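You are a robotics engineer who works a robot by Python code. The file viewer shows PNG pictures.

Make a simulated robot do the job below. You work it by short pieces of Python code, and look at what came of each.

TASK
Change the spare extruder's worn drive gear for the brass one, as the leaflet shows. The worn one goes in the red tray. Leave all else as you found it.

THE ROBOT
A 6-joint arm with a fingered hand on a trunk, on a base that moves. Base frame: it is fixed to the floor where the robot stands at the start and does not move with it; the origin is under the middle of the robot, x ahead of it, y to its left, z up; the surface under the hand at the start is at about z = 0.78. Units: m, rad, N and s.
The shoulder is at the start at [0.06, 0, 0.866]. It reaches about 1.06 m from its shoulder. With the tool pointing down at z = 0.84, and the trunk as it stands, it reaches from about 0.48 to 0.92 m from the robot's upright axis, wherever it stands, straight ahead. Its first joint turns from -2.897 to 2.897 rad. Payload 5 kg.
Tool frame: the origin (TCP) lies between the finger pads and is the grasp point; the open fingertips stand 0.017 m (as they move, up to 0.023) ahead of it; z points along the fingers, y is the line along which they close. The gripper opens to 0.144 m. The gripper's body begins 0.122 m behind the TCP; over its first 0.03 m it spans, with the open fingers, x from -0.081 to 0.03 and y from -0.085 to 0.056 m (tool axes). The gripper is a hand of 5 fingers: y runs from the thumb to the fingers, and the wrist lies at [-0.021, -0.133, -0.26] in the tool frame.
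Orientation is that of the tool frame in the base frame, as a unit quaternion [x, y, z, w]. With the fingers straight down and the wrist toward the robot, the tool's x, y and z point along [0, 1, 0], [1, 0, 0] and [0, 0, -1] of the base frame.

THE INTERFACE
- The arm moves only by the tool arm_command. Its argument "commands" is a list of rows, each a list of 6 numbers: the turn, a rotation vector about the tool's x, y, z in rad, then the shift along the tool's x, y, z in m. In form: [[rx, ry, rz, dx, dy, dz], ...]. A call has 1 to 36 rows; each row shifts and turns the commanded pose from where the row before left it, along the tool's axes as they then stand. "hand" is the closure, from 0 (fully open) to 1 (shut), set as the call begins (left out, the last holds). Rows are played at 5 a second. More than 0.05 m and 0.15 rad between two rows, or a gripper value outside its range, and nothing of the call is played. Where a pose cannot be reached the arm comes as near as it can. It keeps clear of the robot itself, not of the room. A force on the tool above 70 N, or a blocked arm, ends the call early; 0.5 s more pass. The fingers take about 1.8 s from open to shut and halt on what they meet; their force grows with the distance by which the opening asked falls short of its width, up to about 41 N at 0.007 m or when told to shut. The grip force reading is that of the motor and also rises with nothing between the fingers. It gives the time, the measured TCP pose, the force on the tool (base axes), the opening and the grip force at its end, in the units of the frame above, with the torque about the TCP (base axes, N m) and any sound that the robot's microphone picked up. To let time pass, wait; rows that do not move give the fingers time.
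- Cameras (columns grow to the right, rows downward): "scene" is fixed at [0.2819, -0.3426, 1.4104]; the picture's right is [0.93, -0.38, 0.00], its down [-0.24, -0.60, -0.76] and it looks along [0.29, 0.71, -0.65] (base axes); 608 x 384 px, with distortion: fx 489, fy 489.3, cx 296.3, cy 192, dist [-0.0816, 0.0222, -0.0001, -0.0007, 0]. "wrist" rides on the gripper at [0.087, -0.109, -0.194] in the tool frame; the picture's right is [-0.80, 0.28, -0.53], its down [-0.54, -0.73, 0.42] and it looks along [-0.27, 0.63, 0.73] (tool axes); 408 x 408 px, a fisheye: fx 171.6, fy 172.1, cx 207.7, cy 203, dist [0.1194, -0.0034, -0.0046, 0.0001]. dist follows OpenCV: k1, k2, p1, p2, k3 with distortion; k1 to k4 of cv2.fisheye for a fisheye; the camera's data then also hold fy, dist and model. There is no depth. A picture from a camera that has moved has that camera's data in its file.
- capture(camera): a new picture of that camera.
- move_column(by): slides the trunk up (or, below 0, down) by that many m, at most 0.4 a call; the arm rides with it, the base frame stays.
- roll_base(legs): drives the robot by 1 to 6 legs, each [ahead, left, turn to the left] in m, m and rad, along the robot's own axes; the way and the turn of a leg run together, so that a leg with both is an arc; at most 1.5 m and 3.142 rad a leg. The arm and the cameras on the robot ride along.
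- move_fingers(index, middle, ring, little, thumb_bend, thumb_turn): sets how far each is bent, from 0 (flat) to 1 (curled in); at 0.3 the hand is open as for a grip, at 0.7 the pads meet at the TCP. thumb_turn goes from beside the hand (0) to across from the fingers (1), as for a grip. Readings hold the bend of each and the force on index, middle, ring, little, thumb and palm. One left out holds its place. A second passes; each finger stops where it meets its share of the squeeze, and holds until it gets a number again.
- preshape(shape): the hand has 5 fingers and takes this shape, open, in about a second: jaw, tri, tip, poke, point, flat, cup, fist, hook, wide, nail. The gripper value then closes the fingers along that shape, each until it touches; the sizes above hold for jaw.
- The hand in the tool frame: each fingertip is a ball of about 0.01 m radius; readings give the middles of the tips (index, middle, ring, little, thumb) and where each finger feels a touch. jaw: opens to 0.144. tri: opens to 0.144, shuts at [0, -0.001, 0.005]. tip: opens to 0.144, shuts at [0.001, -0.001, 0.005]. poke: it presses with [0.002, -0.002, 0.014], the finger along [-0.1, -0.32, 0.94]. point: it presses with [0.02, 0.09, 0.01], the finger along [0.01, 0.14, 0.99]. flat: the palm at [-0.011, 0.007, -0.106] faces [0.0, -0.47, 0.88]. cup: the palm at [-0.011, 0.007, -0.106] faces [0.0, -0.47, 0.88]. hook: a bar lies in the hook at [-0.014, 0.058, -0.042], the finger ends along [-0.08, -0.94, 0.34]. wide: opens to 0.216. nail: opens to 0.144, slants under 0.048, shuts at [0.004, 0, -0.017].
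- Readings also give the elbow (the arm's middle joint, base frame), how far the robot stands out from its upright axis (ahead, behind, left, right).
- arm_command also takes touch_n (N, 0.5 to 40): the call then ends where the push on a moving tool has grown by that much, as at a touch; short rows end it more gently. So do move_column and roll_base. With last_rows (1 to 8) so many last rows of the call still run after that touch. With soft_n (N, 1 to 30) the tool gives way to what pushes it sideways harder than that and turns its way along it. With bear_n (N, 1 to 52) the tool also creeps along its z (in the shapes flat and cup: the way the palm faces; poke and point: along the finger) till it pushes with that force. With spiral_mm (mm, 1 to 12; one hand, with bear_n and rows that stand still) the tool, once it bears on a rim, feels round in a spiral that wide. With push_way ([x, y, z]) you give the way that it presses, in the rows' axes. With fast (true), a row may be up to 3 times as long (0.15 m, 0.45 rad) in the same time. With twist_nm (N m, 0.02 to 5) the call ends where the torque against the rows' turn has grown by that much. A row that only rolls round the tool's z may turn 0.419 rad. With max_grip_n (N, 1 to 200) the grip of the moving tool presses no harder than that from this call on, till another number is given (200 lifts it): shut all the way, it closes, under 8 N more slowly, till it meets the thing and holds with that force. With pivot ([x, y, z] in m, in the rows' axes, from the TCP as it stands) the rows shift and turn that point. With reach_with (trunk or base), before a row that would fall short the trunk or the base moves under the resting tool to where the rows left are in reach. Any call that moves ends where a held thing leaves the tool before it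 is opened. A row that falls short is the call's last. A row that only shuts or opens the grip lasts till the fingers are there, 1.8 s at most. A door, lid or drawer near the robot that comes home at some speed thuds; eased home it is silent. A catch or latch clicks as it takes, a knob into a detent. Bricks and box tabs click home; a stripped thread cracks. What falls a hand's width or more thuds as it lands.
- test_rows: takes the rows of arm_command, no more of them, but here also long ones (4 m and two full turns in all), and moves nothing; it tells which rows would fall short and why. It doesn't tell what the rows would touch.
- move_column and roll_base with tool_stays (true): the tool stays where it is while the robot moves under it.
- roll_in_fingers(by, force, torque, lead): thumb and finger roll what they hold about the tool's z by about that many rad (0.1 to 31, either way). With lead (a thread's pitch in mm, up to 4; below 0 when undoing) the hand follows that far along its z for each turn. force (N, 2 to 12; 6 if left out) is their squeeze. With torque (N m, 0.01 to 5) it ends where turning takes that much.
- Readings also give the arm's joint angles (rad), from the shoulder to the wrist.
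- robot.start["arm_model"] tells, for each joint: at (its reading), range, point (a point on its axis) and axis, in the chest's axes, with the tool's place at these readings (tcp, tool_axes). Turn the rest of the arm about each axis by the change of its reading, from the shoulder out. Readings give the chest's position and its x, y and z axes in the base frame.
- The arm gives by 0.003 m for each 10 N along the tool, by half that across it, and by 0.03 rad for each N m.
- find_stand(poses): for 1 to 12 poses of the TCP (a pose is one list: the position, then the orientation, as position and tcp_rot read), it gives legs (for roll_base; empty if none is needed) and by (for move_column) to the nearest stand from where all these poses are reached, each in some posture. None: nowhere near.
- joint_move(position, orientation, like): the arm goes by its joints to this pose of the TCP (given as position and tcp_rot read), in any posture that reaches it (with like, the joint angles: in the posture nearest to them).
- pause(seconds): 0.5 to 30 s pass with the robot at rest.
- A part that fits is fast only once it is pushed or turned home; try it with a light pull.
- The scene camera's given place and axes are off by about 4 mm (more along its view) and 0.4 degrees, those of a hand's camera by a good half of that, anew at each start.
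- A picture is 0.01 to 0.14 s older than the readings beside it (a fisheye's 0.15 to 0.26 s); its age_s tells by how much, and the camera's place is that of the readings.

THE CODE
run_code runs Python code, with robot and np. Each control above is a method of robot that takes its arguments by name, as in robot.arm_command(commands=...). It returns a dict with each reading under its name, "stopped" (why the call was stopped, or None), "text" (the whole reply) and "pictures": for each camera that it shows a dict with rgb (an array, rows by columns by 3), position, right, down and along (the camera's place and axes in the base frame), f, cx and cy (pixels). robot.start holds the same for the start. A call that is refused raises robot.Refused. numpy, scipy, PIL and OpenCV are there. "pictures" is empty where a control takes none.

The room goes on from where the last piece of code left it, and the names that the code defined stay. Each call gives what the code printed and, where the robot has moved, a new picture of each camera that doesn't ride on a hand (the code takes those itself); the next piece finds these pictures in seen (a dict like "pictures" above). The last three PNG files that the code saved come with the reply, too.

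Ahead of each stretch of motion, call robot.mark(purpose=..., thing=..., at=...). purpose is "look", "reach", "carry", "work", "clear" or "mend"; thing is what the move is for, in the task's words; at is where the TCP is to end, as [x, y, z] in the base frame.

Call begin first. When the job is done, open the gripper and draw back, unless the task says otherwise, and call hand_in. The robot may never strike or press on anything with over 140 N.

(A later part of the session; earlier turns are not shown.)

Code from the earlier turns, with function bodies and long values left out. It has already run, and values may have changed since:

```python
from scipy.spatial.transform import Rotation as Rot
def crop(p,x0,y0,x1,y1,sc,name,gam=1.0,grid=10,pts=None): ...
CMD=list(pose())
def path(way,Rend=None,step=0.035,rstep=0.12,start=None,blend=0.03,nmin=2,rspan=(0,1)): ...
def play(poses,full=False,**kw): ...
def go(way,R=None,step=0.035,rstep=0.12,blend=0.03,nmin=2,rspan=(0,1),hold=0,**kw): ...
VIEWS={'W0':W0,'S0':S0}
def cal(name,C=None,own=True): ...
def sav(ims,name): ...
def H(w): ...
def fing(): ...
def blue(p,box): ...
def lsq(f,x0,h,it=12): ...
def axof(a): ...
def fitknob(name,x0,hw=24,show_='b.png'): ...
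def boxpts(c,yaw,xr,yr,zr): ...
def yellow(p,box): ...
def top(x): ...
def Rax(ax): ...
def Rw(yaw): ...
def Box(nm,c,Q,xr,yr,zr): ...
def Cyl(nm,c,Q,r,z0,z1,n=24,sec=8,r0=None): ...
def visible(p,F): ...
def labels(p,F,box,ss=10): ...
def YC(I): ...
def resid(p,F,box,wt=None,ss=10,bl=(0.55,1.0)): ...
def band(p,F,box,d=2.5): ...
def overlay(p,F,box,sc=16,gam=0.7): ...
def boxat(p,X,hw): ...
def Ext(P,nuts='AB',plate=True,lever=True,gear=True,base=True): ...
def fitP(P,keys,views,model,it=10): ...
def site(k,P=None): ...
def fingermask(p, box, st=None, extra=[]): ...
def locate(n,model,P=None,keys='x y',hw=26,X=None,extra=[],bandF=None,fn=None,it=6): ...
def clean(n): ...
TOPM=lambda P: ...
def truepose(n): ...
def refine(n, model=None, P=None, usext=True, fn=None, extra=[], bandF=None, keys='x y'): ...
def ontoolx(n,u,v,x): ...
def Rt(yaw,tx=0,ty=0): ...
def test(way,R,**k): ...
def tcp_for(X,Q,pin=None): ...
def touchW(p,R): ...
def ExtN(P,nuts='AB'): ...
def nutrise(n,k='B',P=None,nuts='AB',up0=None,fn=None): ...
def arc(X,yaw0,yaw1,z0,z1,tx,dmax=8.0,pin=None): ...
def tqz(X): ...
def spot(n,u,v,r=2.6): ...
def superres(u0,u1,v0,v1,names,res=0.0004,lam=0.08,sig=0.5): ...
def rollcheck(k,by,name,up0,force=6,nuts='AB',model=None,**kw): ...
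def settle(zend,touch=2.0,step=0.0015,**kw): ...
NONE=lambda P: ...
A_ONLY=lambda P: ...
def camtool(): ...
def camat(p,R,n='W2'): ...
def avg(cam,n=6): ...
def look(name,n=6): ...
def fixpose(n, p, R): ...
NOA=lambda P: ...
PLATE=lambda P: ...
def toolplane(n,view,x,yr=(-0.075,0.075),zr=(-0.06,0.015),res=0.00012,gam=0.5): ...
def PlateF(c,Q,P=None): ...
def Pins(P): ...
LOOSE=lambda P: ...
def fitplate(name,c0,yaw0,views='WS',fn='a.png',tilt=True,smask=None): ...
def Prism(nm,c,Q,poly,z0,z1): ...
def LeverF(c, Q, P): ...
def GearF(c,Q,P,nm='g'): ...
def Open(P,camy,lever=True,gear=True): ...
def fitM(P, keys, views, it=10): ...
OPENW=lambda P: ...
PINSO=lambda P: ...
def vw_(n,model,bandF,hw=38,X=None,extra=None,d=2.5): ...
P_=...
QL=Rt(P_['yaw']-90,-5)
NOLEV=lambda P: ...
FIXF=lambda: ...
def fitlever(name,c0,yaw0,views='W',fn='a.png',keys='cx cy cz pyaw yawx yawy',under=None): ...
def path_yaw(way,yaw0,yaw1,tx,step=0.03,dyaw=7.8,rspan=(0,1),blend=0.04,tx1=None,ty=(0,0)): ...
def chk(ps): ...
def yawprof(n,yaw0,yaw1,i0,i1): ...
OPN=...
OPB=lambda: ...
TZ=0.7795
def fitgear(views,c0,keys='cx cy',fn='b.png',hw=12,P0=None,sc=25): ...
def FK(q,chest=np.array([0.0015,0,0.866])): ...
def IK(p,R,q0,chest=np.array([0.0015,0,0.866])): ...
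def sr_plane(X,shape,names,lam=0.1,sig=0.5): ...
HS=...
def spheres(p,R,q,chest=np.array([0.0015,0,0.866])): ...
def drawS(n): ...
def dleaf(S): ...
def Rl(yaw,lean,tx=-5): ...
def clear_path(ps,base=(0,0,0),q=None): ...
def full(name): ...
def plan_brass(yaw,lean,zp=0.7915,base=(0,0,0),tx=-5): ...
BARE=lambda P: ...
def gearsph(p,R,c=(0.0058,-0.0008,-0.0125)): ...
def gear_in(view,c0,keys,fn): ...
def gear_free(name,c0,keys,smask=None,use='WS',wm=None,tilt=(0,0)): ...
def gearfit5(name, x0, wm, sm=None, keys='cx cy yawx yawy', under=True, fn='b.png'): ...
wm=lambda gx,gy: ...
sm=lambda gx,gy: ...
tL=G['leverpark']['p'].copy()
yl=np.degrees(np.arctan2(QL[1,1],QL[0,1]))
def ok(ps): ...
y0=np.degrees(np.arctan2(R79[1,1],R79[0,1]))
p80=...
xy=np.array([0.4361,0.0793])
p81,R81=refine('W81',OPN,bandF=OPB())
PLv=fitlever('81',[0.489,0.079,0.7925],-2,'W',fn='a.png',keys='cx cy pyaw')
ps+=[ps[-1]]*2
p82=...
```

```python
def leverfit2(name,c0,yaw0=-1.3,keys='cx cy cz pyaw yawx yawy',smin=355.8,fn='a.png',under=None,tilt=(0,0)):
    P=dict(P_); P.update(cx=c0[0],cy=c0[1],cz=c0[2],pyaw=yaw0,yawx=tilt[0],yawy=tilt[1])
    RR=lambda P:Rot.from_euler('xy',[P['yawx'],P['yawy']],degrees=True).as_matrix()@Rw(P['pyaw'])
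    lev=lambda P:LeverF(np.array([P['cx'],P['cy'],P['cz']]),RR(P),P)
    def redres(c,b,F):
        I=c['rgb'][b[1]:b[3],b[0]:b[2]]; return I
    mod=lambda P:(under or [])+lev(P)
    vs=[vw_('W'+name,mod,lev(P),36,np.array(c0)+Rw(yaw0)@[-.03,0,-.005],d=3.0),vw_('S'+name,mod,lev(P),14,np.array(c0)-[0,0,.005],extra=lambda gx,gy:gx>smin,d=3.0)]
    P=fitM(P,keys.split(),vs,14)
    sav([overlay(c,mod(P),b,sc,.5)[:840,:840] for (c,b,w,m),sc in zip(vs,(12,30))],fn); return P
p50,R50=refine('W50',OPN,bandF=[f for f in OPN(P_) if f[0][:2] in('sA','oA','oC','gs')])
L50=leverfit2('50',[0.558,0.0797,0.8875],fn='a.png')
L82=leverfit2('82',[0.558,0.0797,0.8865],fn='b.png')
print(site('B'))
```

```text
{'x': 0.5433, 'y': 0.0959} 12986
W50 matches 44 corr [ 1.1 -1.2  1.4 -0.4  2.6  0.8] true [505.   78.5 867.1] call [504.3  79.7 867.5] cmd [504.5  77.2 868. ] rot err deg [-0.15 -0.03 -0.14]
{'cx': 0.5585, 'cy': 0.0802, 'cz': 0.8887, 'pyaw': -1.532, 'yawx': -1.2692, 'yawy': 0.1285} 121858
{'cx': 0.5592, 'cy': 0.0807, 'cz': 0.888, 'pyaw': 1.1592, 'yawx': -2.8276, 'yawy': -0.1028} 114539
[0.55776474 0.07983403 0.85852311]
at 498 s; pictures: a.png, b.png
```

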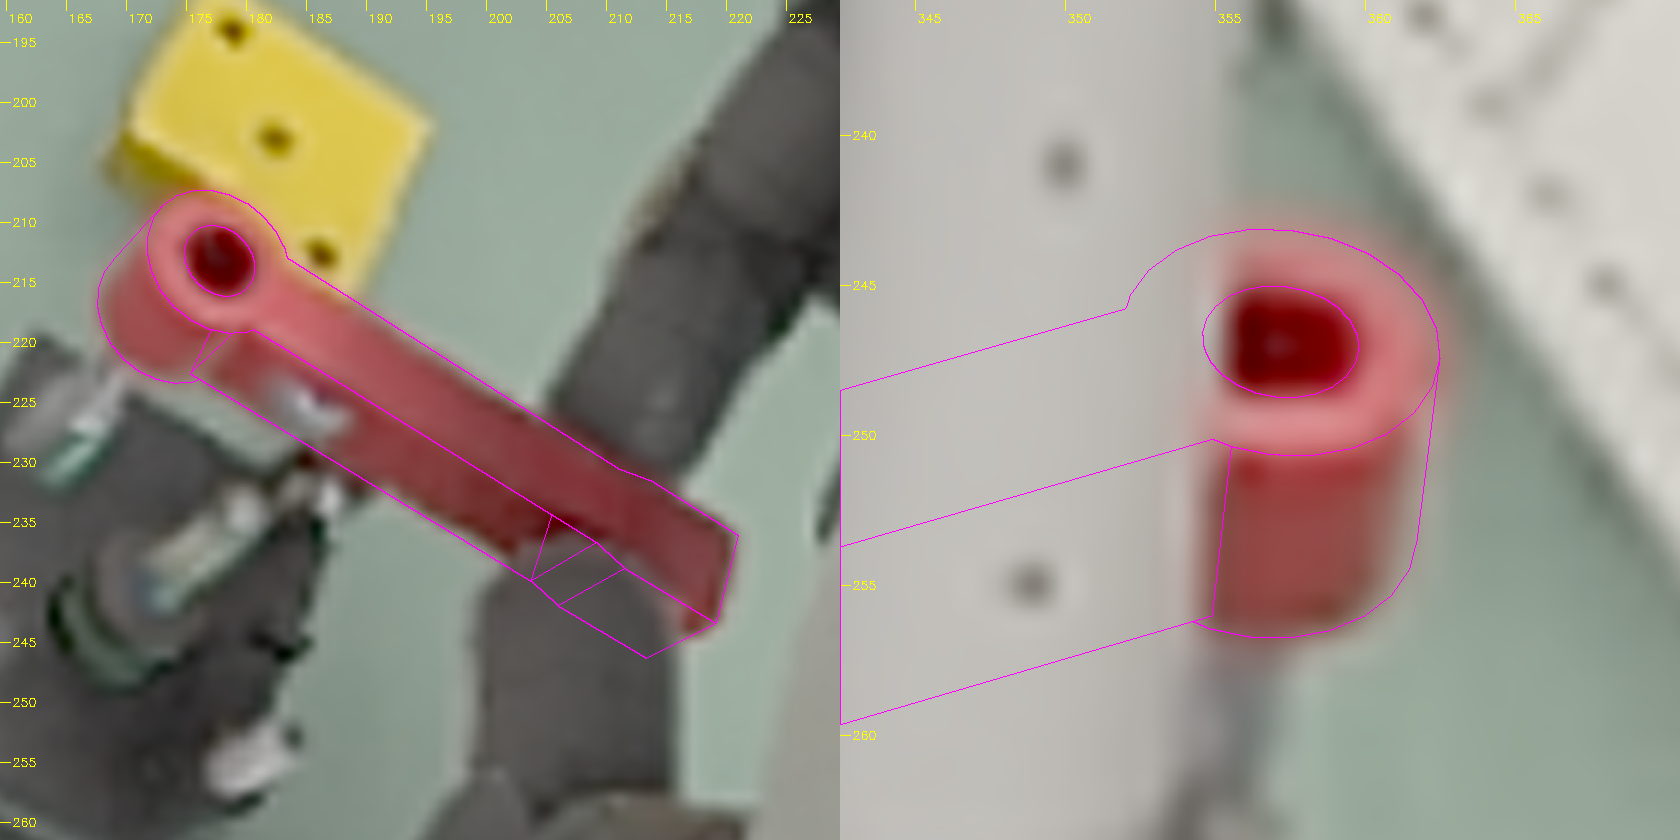

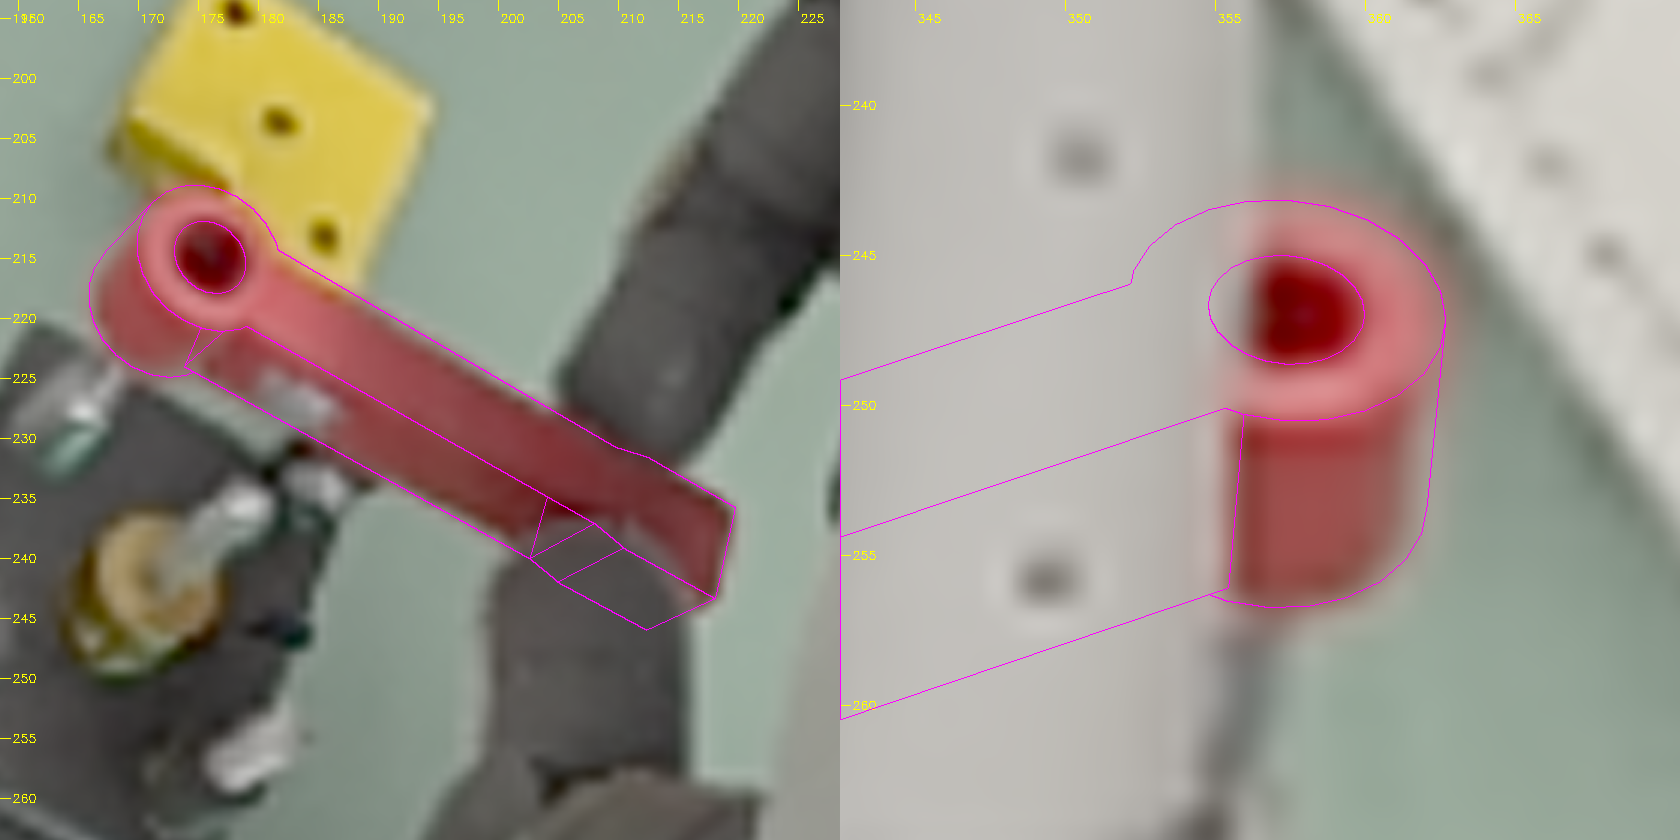

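```python
CMD[:]=p82.copy(),QL
Rl82=Rot.from_euler('xy',[L82['yawx'],L82['yawy']],degrees=True).as_matrix()@Rw(L82['pyaw'])
hb=np.array([L82['cx'],L82['cy'],L82['cz']])-Rl82[:,2]*0.0127
D=Rw(-2.6)@Rot.from_euler('x',1.9,degrees=True).as_matrix()
QL2=D@QL; off=D@(p82-hb); hx=np.array([0.5582,0.0799]); print(hb,off)
robot.mark(purpose='work',thing='red lever',at=(np.r_[hx,0.8395]+off).round(4).tolist())
ps=path([np.r_[hx,0.8705]+off],QL2,nmin=3)+[(np.r_[hx,z]+off,QL2) for z in (0.868,0.8655,0.863,0.8605,0.858,0.857,0.857,0.857)]
r=play(ps,touch_n=2.5); fing(); look('83'); p83,R83=refine('W83',OPN,bandF=[f for f in OPN(P_) if f[0][:2] in('sA','oA','oC','gs')])
L83=leverfit2('83',[hx[0],hx[1],0.8697],fn='b.png',smin=355.5)
```

```text
[0.55920023 0.08010002 0.87532728] [-0.05461165 -0.0010189  -0.00783135]
t 499.9 pos [0.5039 0.079  0.8489] yaw -94.13 tilt [-0.23 -3.09] F [0.0, 0.3, -0.6] T [0.01, 0.02, 0.04] w 0.01 ff [8.9, 0.1, 0.0, 0.1, 8.9, 0.0] stop None
tips tool [ 0.0041  0.0144 -0.0162] [ 0.003  -0.0155 -0.019 ] mid world [0.5075 0.0802 0.8664] grip 12.4 {'mean force': [-0.24, 0.28, 0.13], 'touch': [[0.0039, 0.0054, -0.0157], None, None, None, [0.0022, -0.0075, -0.016]]}
frame diffs [0.38, 0.35, 0.52, 0.46, 0.78, 0.57, 0.34]
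{'x': 0.5425, 'y': 0.0958} 15029
W83 matches 34 corr [ 0.7 -1.4 -0.   0.1  1.1  0.5] true [504.1  78.9 848.9] call [503.9  79.  848.9] cmd [503.6  78.9 849.2] rot err deg [-0.11  0.02 -0.19]
{'cx': 0.5586, 'cy': 0.0803, 'cz': 0.8698, 'pyaw': -1.2964, 'yawx': 0.6413, 'yawy': -0.8668} 86567
at 500 s; pictures: scene, b.png
```

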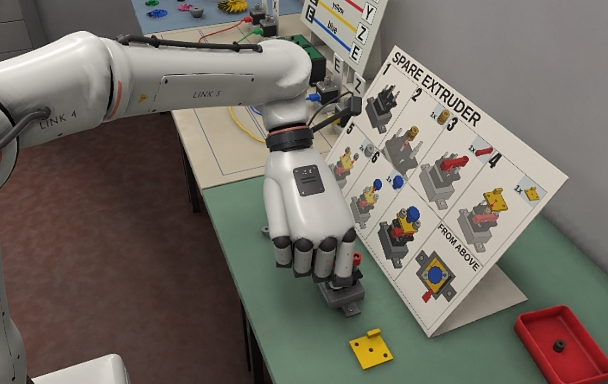

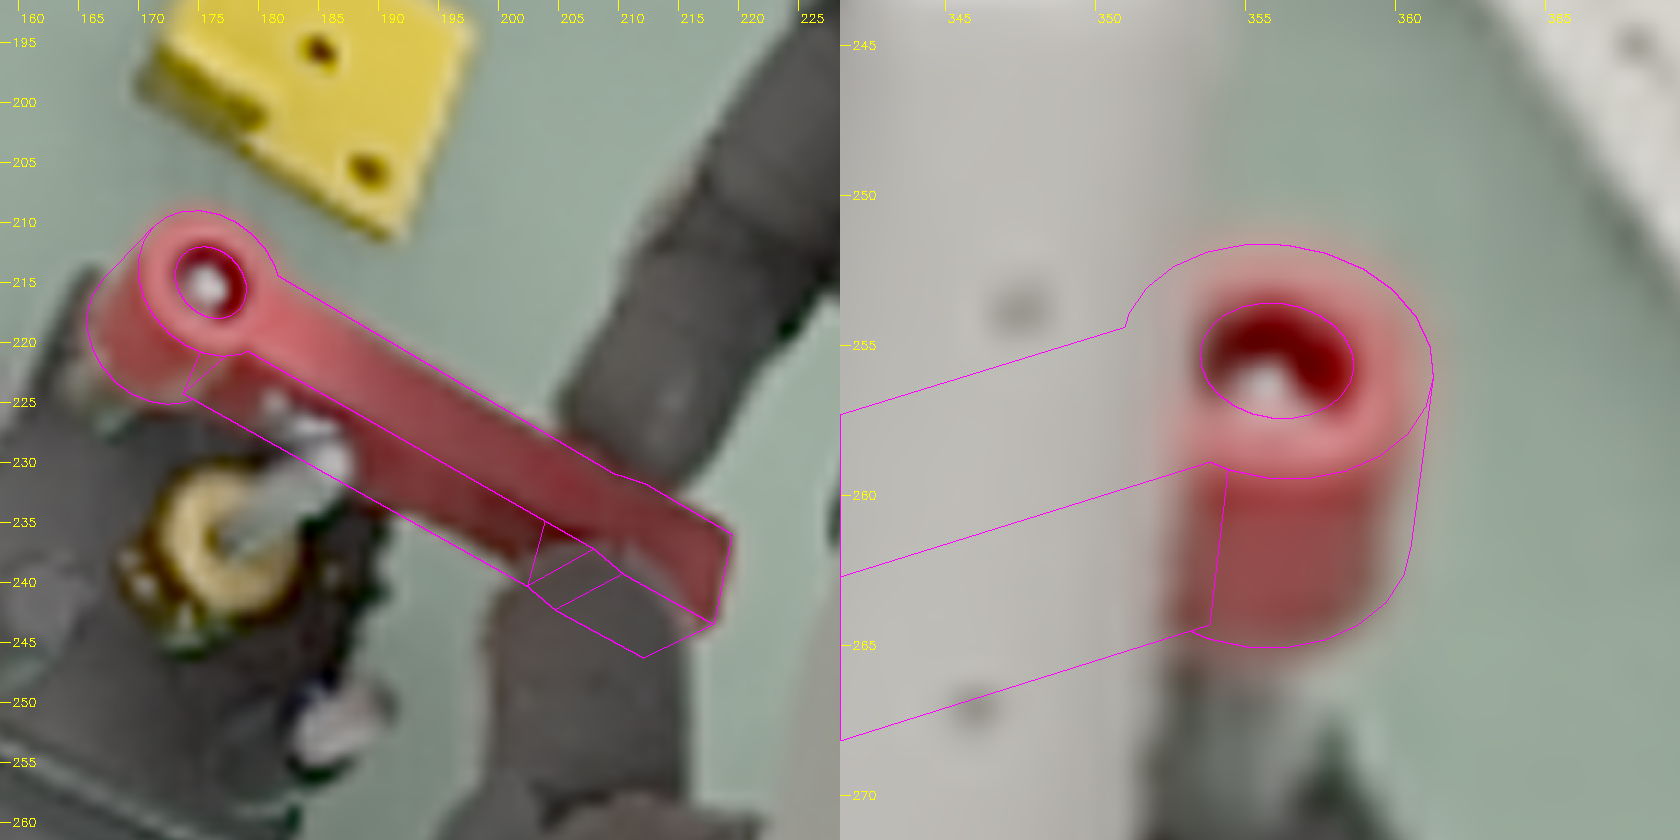

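```python
c0=CMD[0].copy()
ps=[(c0+[-0.0002,-0.0001,-d],QL2) for d in (0.0012,0.0022,0.0032,0.0042,0.0052,0.0062,0.0062,0.0062)]
r=play(ps,touch_n=2.5); fing(); look('84'); p84,R84=refine('W84',OPN,bandF=[f for f in OPN(P_) if f[0][:2] in('sA','oA','oC','gs')])
L84=leverfit2('84',[0.5585,0.0802,0.8636],fn='b.png',smin=355.)
```

```text
t 501.9 pos [0.5026 0.0806 0.8431] yaw -94.13 tilt [-0.23 -3.09] F [0.8, 0.4, -1.0] T [-0.02, 0.04, 0.01] w 0.0083 ff [9.0, 0.0, 0.0, 0.1, 9.1, 0.1] stop None
tips tool [ 0.0041  0.0144 -0.0162] [ 0.0031 -0.0157 -0.0182] mid world [0.5063 0.0819 0.8602] grip 12.7 {'mean force': [0.03, -0.16, -0.12], 'touch': [[0.0039, 0.0055, -0.0161], None, None, None, [0.0021, -0.0077, -0.0151]]}
frame diffs [0.48, 0.78, 0.87, 0.67, 0.71, 0.37, 0.91]
{'x': 0.5426, 'y': 0.0961} 18697
W84 matches 34 corr [ 1.2 -1.7  1.   0.3  1.1  1.5] true [503.4  79.1 843. ] call [502.6  80.6 843.1] cmd [503.4  78.8 843. ] rot err deg [-0.09  0.05 -0.19]
{'cx': 0.5577, 'cy': 0.0799, 'cz': 0.8642, 'pyaw': -1.3788, 'yawx': 0.3938, 'yawy': -1.7736} 109086
at 502 s; pictures: scene, b.png
```

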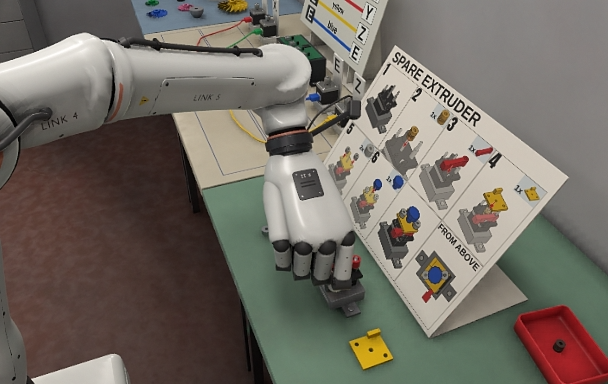

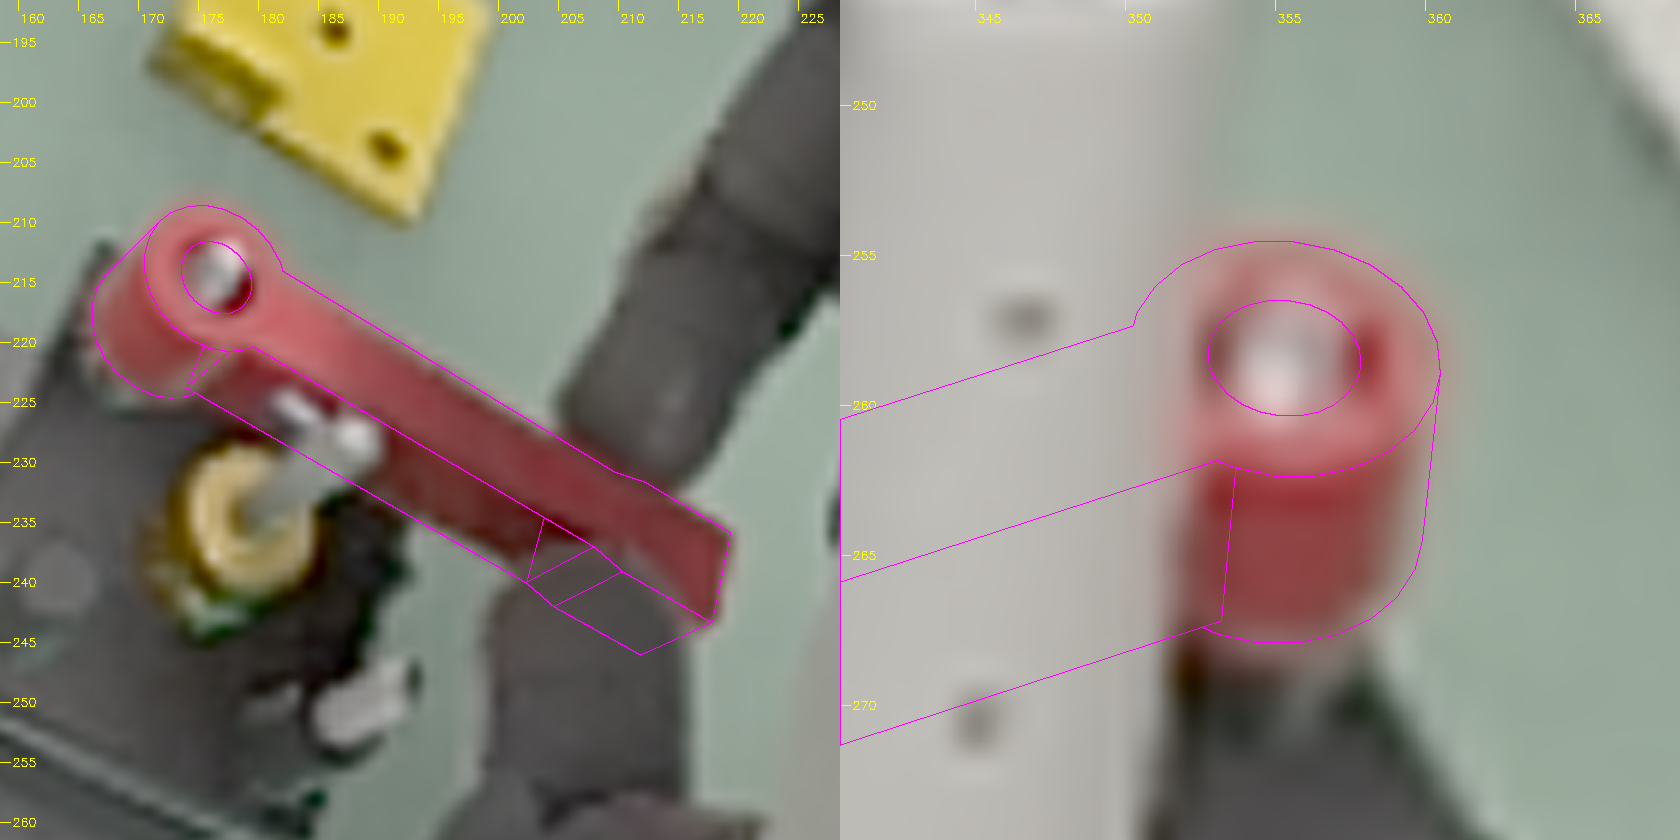

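```python
c0=CMD[0].copy()
ps=[(c0+[0.0001,0,-d],QL2) for d in (0.0015,0.003,0.0045,0.006,0.0075,0.0088,0.0098,0.0108,0.0108,0.0108)]
r=play(ps,touch_n=2.5); fing(); look('85'); p85,R85=refine('W85',OPN,bandF=[f for f in OPN(P_) if f[0][:2] in('sA','oA','oC','gs')])
L85=leverfit2('85',[0.558,0.080,0.8535],fn='b.png',smin=353.5)
L48=leverfit2('48',[0.558,0.080,0.8525],fn='a.png',smin=353.)
```

```text
t 503.8 pos [0.5033 0.0804 0.8352] yaw -94.13 tilt [-0.11 -3.09] F [-0.9, -0.1, -1.1] T [0.01, 0.03, -0.01] w 0.0082 ff [8.9, 0.1, 0.0, 0.0, 9.0, 0.1] stop stopped in row 7: the force on the tool changed by as much as was asked; the commanded pose now lies on the row's line, as far along as the tool got
tips tool [ 0.004   0.0135 -0.0142] [ 0.0031 -0.0157 -0.0182] mid world [0.507  0.0821 0.8513] grip 12.2 {'touch': [[0.0044, 0.0059, -0.0156], None, None, None, [0.002, -0.0085, -0.0162]]}
frame diffs [0.35, 0.52, 0.33, 0.33, 0.72, 0.7, 0.69]
{'x': 0.5425, 'y': 0.0962} 11920
W85 matches 29 corr [ 0.8 -2.2  0.7  0.4  1.1  0.3] true [504.   79.1 835.2] call [503.3  80.4 835.2] cmd [503.3  80.4 835.2] rot err deg [-0.06  0.19  0.1 ]
{'cx': 0.5584, 'cy': 0.08, 'cz': 0.8552, 'pyaw': -0.8478, 'yawx': 2.9659, 'yawy': -1.2569} 139731
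{'cx': 0.5581, 'cy': 0.0799, 'cz': 0.8528, 'pyaw': -0.5969, 'yawx': 1.9831, 'yawy': -0.8119} 127131
at 504 s; pictures: scene, b.png, a.png
```

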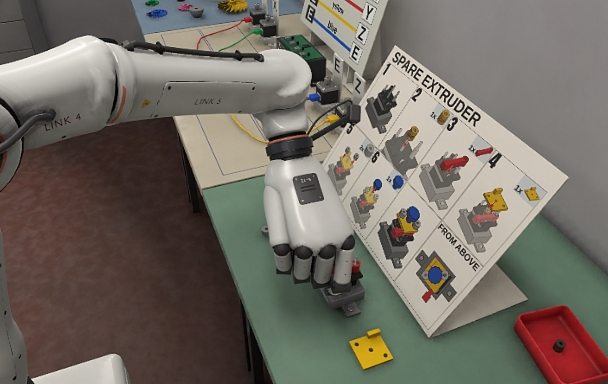

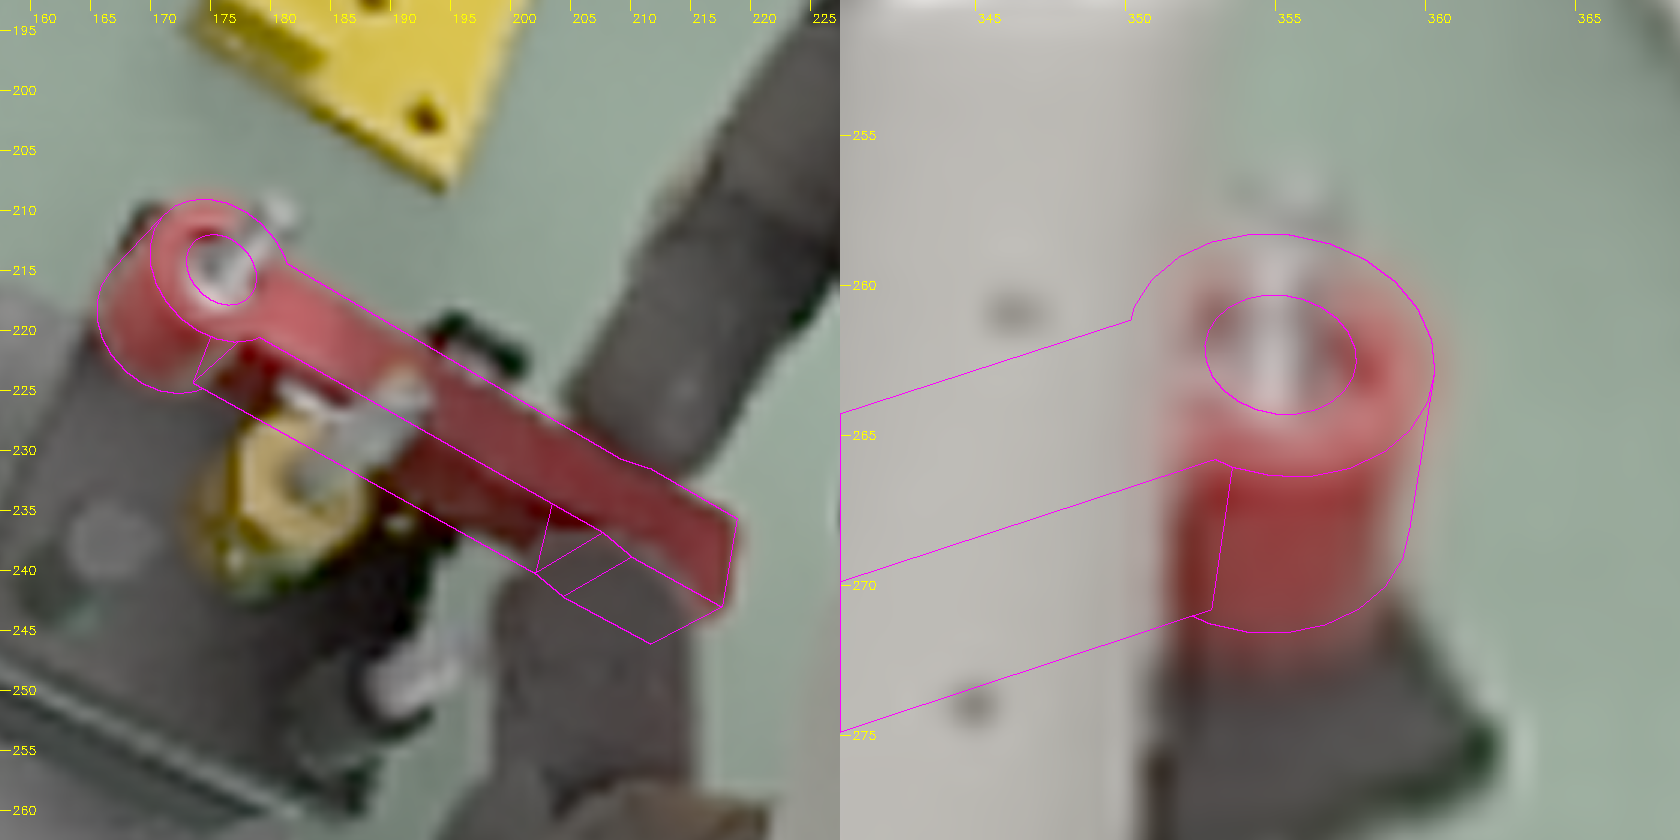

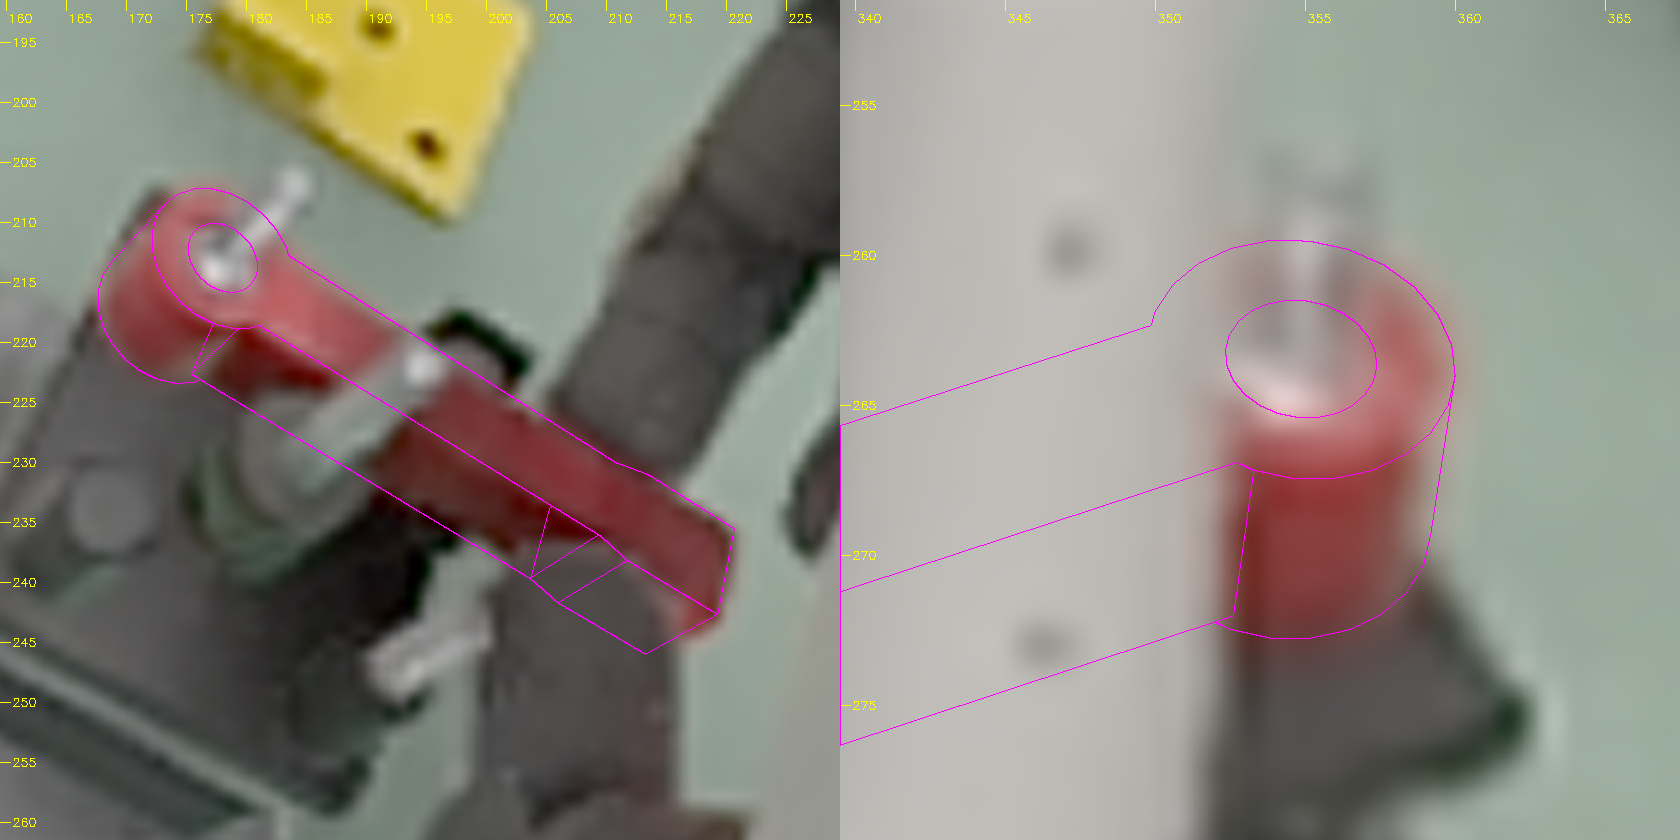

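```python
CMD[:]=np.array([0.5036,0.0789,0.8352]),QL2
c0=CMD[0].copy()
ps=[(c0+[0,0,-d],QL2) for d in (0.0007,0.0014,0.0021,0.0027,0.0033,0.0033,0.0033,0.0033)]
r=play(ps,touch_n=4); fing(); look('86'); p86,R86=refine('W86',OPN,bandF=[f for f in OPN(P_) if f[0][:2] in('sA','oA','oC','gs')])
L86=leverfit2('86',[0.558,0.080,0.853],fn='b.png',smin=353.5)
```

```text
t 505.5 pos [0.5046 0.0817 0.8333] yaw -94.13 tilt [-0.11 -3.09] F [-1.5, 1.5, 1.7] T [-0.02, -0.05, 0.0] w 0.0082 ff [8.9, 0.1, 0.0, 0.0, 9.1, 0.0] stop None
tips tool [ 0.004   0.0135 -0.0142] [ 0.0031 -0.0157 -0.0182] mid world [0.5083 0.0834 0.8494] grip 12.2 {'mean force': [-1.22, -0.01, 0.3], 'touch': [[0.0038, 0.0059, -0.0157], None, None, None, [0.0021, -0.0075, -0.0146]]}
frame diffs [0.66, 0.51, 0.47, 0.47, 0.38, 0.33, 0.69]
{'x': 0.5426, 'y': 0.096} 10356
W86 matches 29 corr [ 0.3 -0.9 -0.2  1.4  1.1 -0.4] true [503.9  78.8 832.5] call [504.6  81.7 833.3] cmd [503.6  78.9 831.9] rot err deg [-0.09  0.02 -0.14]
{'cx': 0.5581, 'cy': 0.0795, 'cz': 0.853, 'pyaw': -0.3898, 'yawx': 2.9611, 'yawy': -1.9969} 146368
at 506 s; pictures: scene, b.png
```

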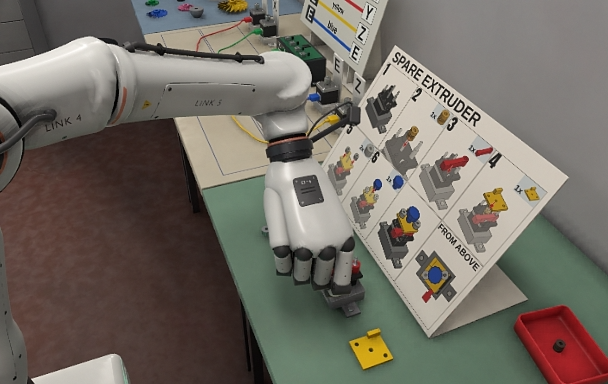

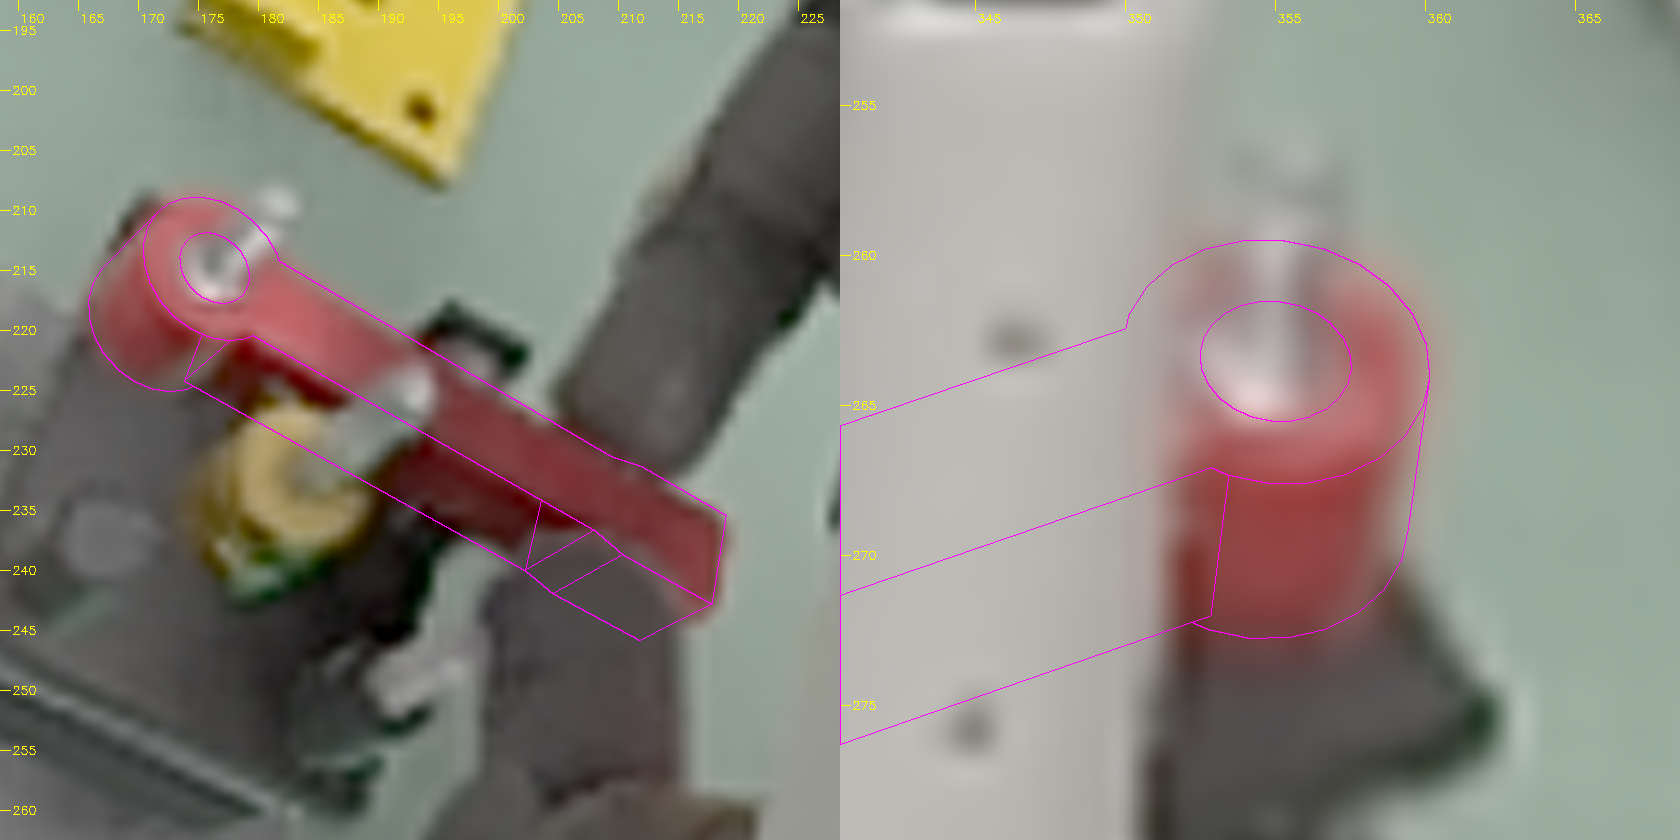

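```python
robot.mark(purpose='clear',thing='red lever',at=[0.503,0.079,0.87])
CMD[:]=np.array([0.5036,0.0789,0.8319]),QL2
r=play([(CMD[0]+[-0.0005,0,0.0003],QL2)]*4,hand=H(0.017)); fing()
r=go([CMD[0]+[-0.001,0,0.036]],step=0.012,nmin=4,hold=2)
look('87'); p87,R87=refine('W87',OPENW,bandF=[f for f in OPN(P_) if f[0][:2] in('sA','oA','oC','gs')])
L87=leverfit2('87',[0.558,0.080,0.853],fn='b.png',smin=353.5)
for n in range(36,47):
    n='W%d'%n
    if n in VIEWS:
        v=VIEWS[n]; print(n,truepose(n)[0].round(4),v['state']['width'],v['state'].get('touch'),v['state']['fingertips'][0],v['state']['fingertips'][4],v['state']['finger forces'])
sav([crop(cal(n),150,190,235,275,8,None,0.6,5) for n in ('W46','W87')],'a.png')
```

```text
t 507.4 pos [0.5042 0.0817 0.8329] yaw -94.13 tilt [-0.23 -3.09] F [-0.3, -0.1, 0.2] T [-0.02, 0.04, -0.02] w 0.0195 ff [0.0, 0.0, 0.0, 0.0, 0.0, 0.0] stop None
tips tool [ 0.003   0.02   -0.0165] [ 0.0035 -0.0211 -0.0184] mid world [0.5075 0.083  0.8503] grip 0.0 {'mean force': [0.1, 0.19, -0.11]}
t 508.9 pos [0.5032 0.081  0.868 ] yaw -94.13 tilt [-0.11 -3.09] F [-0.9, -0.4, 0.2] T [0.0, -0.02, 0.02] w 0.0196 ff [0.0, 0.0, 0.1, 0.1, 0.0, 0.0] stop None
frame diffs [0.55, 0.59, 0.52, 1.02, 0.37, 0.36, 0.56]
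{'x': 0.5427, 'y': 0.0963} 14966
W87 matches 40 corr [ 1.  -1.2  0.8  0.5  2.7  2.9] true [503.1  79.6 868.2] call [503.2  81.  868. ] cmd [502.1  78.9 868.2] rot err deg [-0.06  0.04 -0.19]
{'cx': 0.5581, 'cy': 0.0797, 'cz': 0.8528, 'pyaw': -2.6172, 'yawx': 2.3023, 'yawy': 0.3742} 118645
W36 [0.5302 0.1112 0.8569] 0.0135 [[0.0043, 0.0094, -0.0153], None, None, None, [0.0032, -0.0078, -0.0179]] [0.0048, 0.017, -0.0145] [0.0029, -0.0174, -0.0186] [5.6, 0.1, 0.0, 0.0, 1.6, 0.0]
W37 [0.5318 0.1117 0.8691] 0.0124 [[0.0039, 0.0078, -0.0154], None, None, None, [0.003, -0.0084, -0.0168]] [0.0047, 0.0156, -0.0159] [0.003, -0.0183, -0.0178] [4.5, 0.0, 0.0, 0.1, 4.6, 0.1]
W38 [0.5141 0.2091 0.7745] 0.0128 [[0.005, 0.0086, -0.0151], None, None, None, [0.0032, -0.0085, -0.018]] [0.0047, 0.0156, -0.0159] [0.0038, -0.0166, -0.0184] [6.1, 0.0, 0.0, 0.0, 5.6, 0.0]
W39 [0.5423 0.0931 0.8814] 0.0491 None [0.0014, 0.0343, -0.0151] [0.0018, -0.0358, -0.0171] [0.0, 0.1, 0.0, 0.0, 0.1, 0.1]
W40 [0.543  0.0941 0.8483] 0.0491 None [0.0014, 0.0343, -0.0151] [0.0018, -0.0358, -0.0171] [0.0, 0.0, 0.0, 0.1, 0.0, 0.0]
W41 [0.5421 0.0946 0.8474] 0.0404 [[-0.0036, 0.0246, -0.0066], None, None, None, [-0.0002, -0.0238, -0.0084]] [0.0025, 0.031, -0.016] [0.0025, -0.0321, -0.0177] [5.2, 0.0, 0.0, 0.1, 4.2, 0.1]
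W42 [0.5438 0.0955 0.852 ] 0.04 [[-0.004, 0.0242, -0.0072], None, None, None, [-0.0019, -0.0241, -0.0076]] [0.0025, 0.031, -0.016] [0.0012, -0.0326, -0.0185] [4.4, 0.0, 0.0, 0.0, 4.6, 0.1]
W43 [0.5423 0.0954 0.8771] 0.04 [[-0.0036, 0.0242, -0.0066], None, None, None, [-0.0028, -0.0233, -0.0075]] [0.0025, 0.031, -0.016] [0.0015, -0.0314, -0.0167] [4.4, 0.0, 0.0, 0.0, 4.4, 0.0]
W44 [ 0.5362 -0.0271  0.7854] 0.0412 [[-0.0039, 0.0243, -0.0085], None, None, None, [-0.0042, -0.024, -0.0057]] [0.0032, 0.0302, -0.0172] [0.0015, -0.0314, -0.0167] [5.5, 0.0, 0.1, 0.1, 5.5, 0.0]
W45 [ 0.5361 -0.0255  0.7754] 0.0411 [[-0.0032, 0.0238, -0.0078], None, None, None, [-0.0024, -0.0243, -0.0074]] [0.0017, 0.0315, -0.017] [0.003, -0.0319, -0.0178] [5.4, 0.0, 0.1, 0.0, 5.2, 0.0]
W46 [0.5023 0.0783 0.8783] 0.0502 None [0.002, 0.0361, -0.0135] [0.0011, -0.0366, -0.0161] [0.0, 0.0, 0.0, 0.0, 0.1, 0.0]
at 509 s; pictures: scene, b.png, a.png
```

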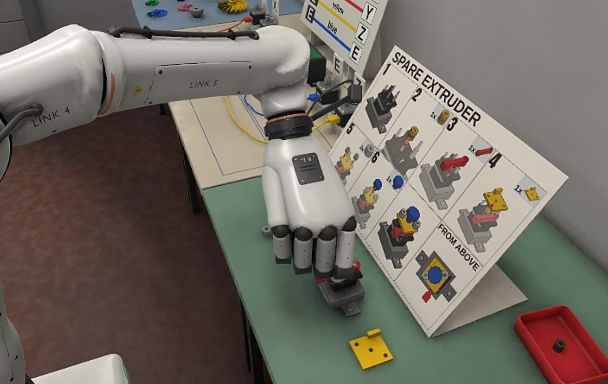

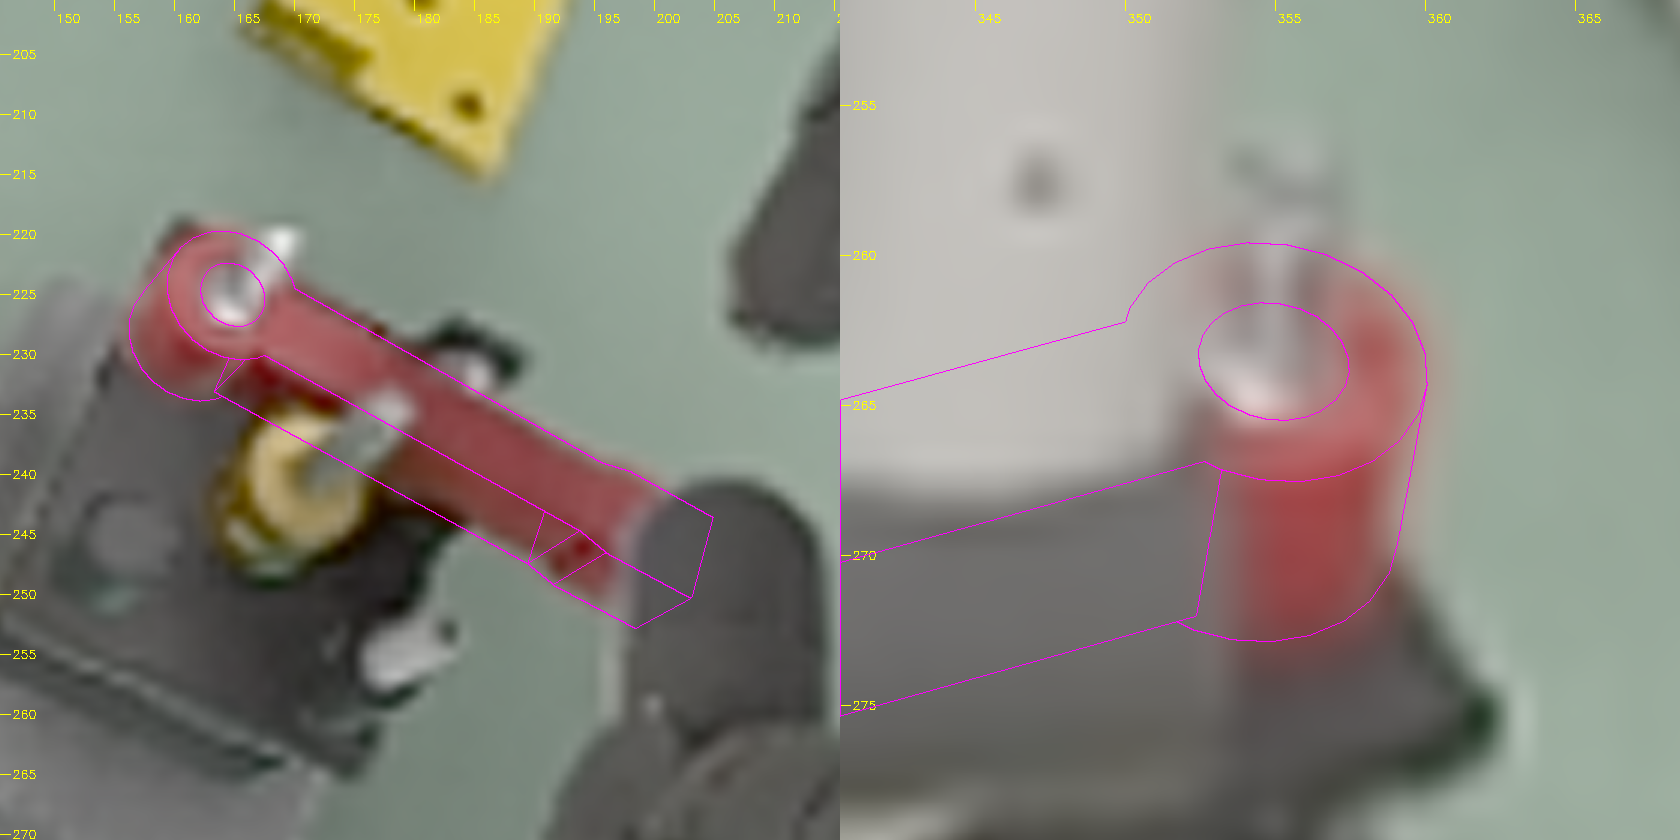

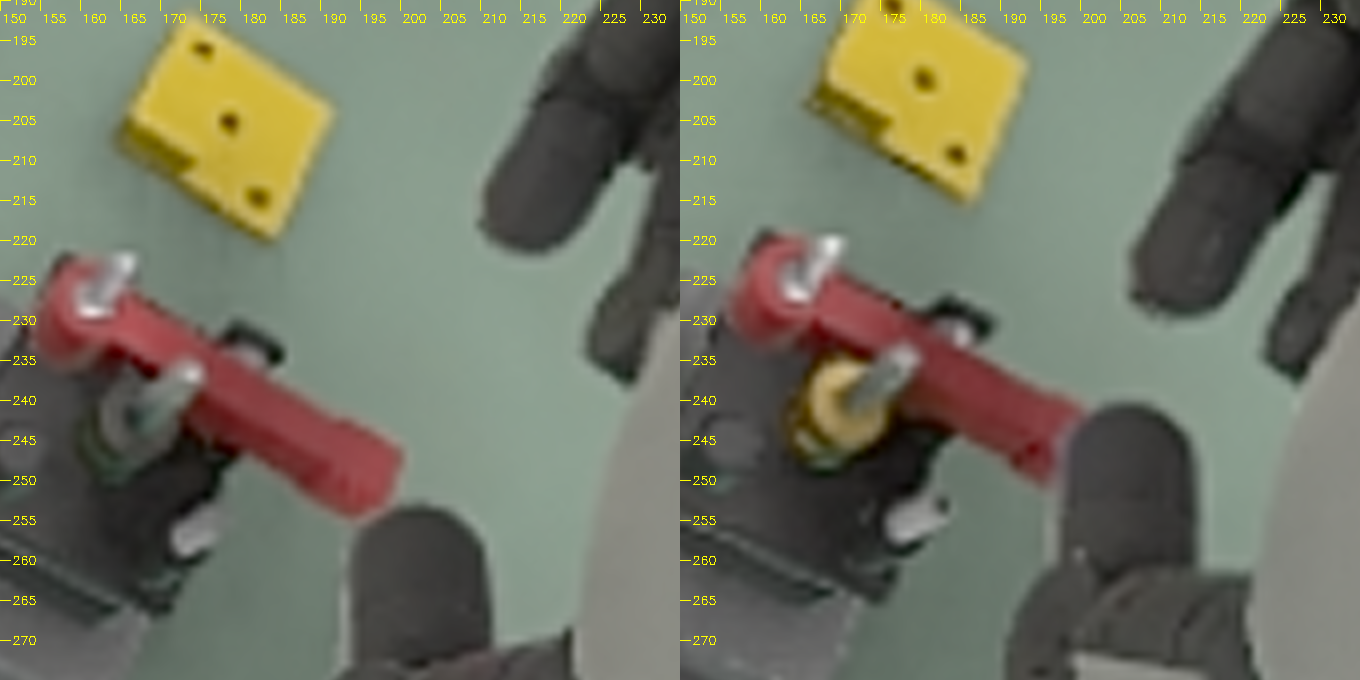

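```python
CMD[:]=np.array([0.5028,0.0793,0.8682]),QL2
def extclear(ps,wid=0.0,top=0.876):
    out=[]
    for p,R in ps:
        hs=np.array(HS).copy(); hs[:2,1]-=wid/2; hs[5:7,1]+=wid/2
        S=np.array([np.r_[p+R@h[:3],h[3]] for h in hs])
        d=[]
        for lo,hi in (([0.512,0.06,0.78],[0.572,0.122,0.868]),([0.54,0.092,0.78],[0.546,0.099,top]),([0.49,0.072,0.83],[0.52,0.089,0.854])):
            d.append((np.linalg.norm(np.maximum(0,np.maximum(np.array(lo)-S[:,:3],S[:,:3]-np.array(hi))),axis=1)-S[:,3]).min())
        out.append(int(round(min(d)*1000)))
    print('clear of extruder',out)
Pp=fitplate('87',[0.533,-0.026,TZ+0.004],-1.8,'WS',fn='a.png',tilt=False)
PP2=np.array([-0.0058,-0.0004,-0.0075])
QP=Rt(Pp['pyaw']+0.5,-3)
tP=tcp_for([Pp['cx'],Pp['cy'],TZ+0.002],QP,PP2); print(tP)
def yaw_to(way,R1,step=0.03,rstep=0.125,blend=0.03,rspan=(0,1)): return path(way,R1,step,rstep,blend=blend,rspan=rspan)
ps=path([[0.508,0.055,0.885],[0.525,-0.005,0.875],tP+[0,0,0.026]],QP,step=0.03,rstep=0.135,blend=0.04,rspan=(0.0,0.85)); ps+=[ps[-1]]*2
extclear(ps,0.035); clear_path(ps); print(ok(ps))
```

```text
{'cx': 0.5351, 'cy': -0.0253, 'cz': 0.7853, 'pyaw': -1.959} 86693
[ 0.53605877 -0.01956155  0.77403121]
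clear of extruder [8, 10, 14, 17, 21, 22, 22, 22, 25, 31, 37, 45, 52, 58, 60, 62, 60, 59, 59, 59, 59]
leaflet clearance 52 mm, max x 0.622, ik err 0.0000, last elbow 2.32
21 rows every row is in reach
True
at 509 s; pictures: scene, a.png
```

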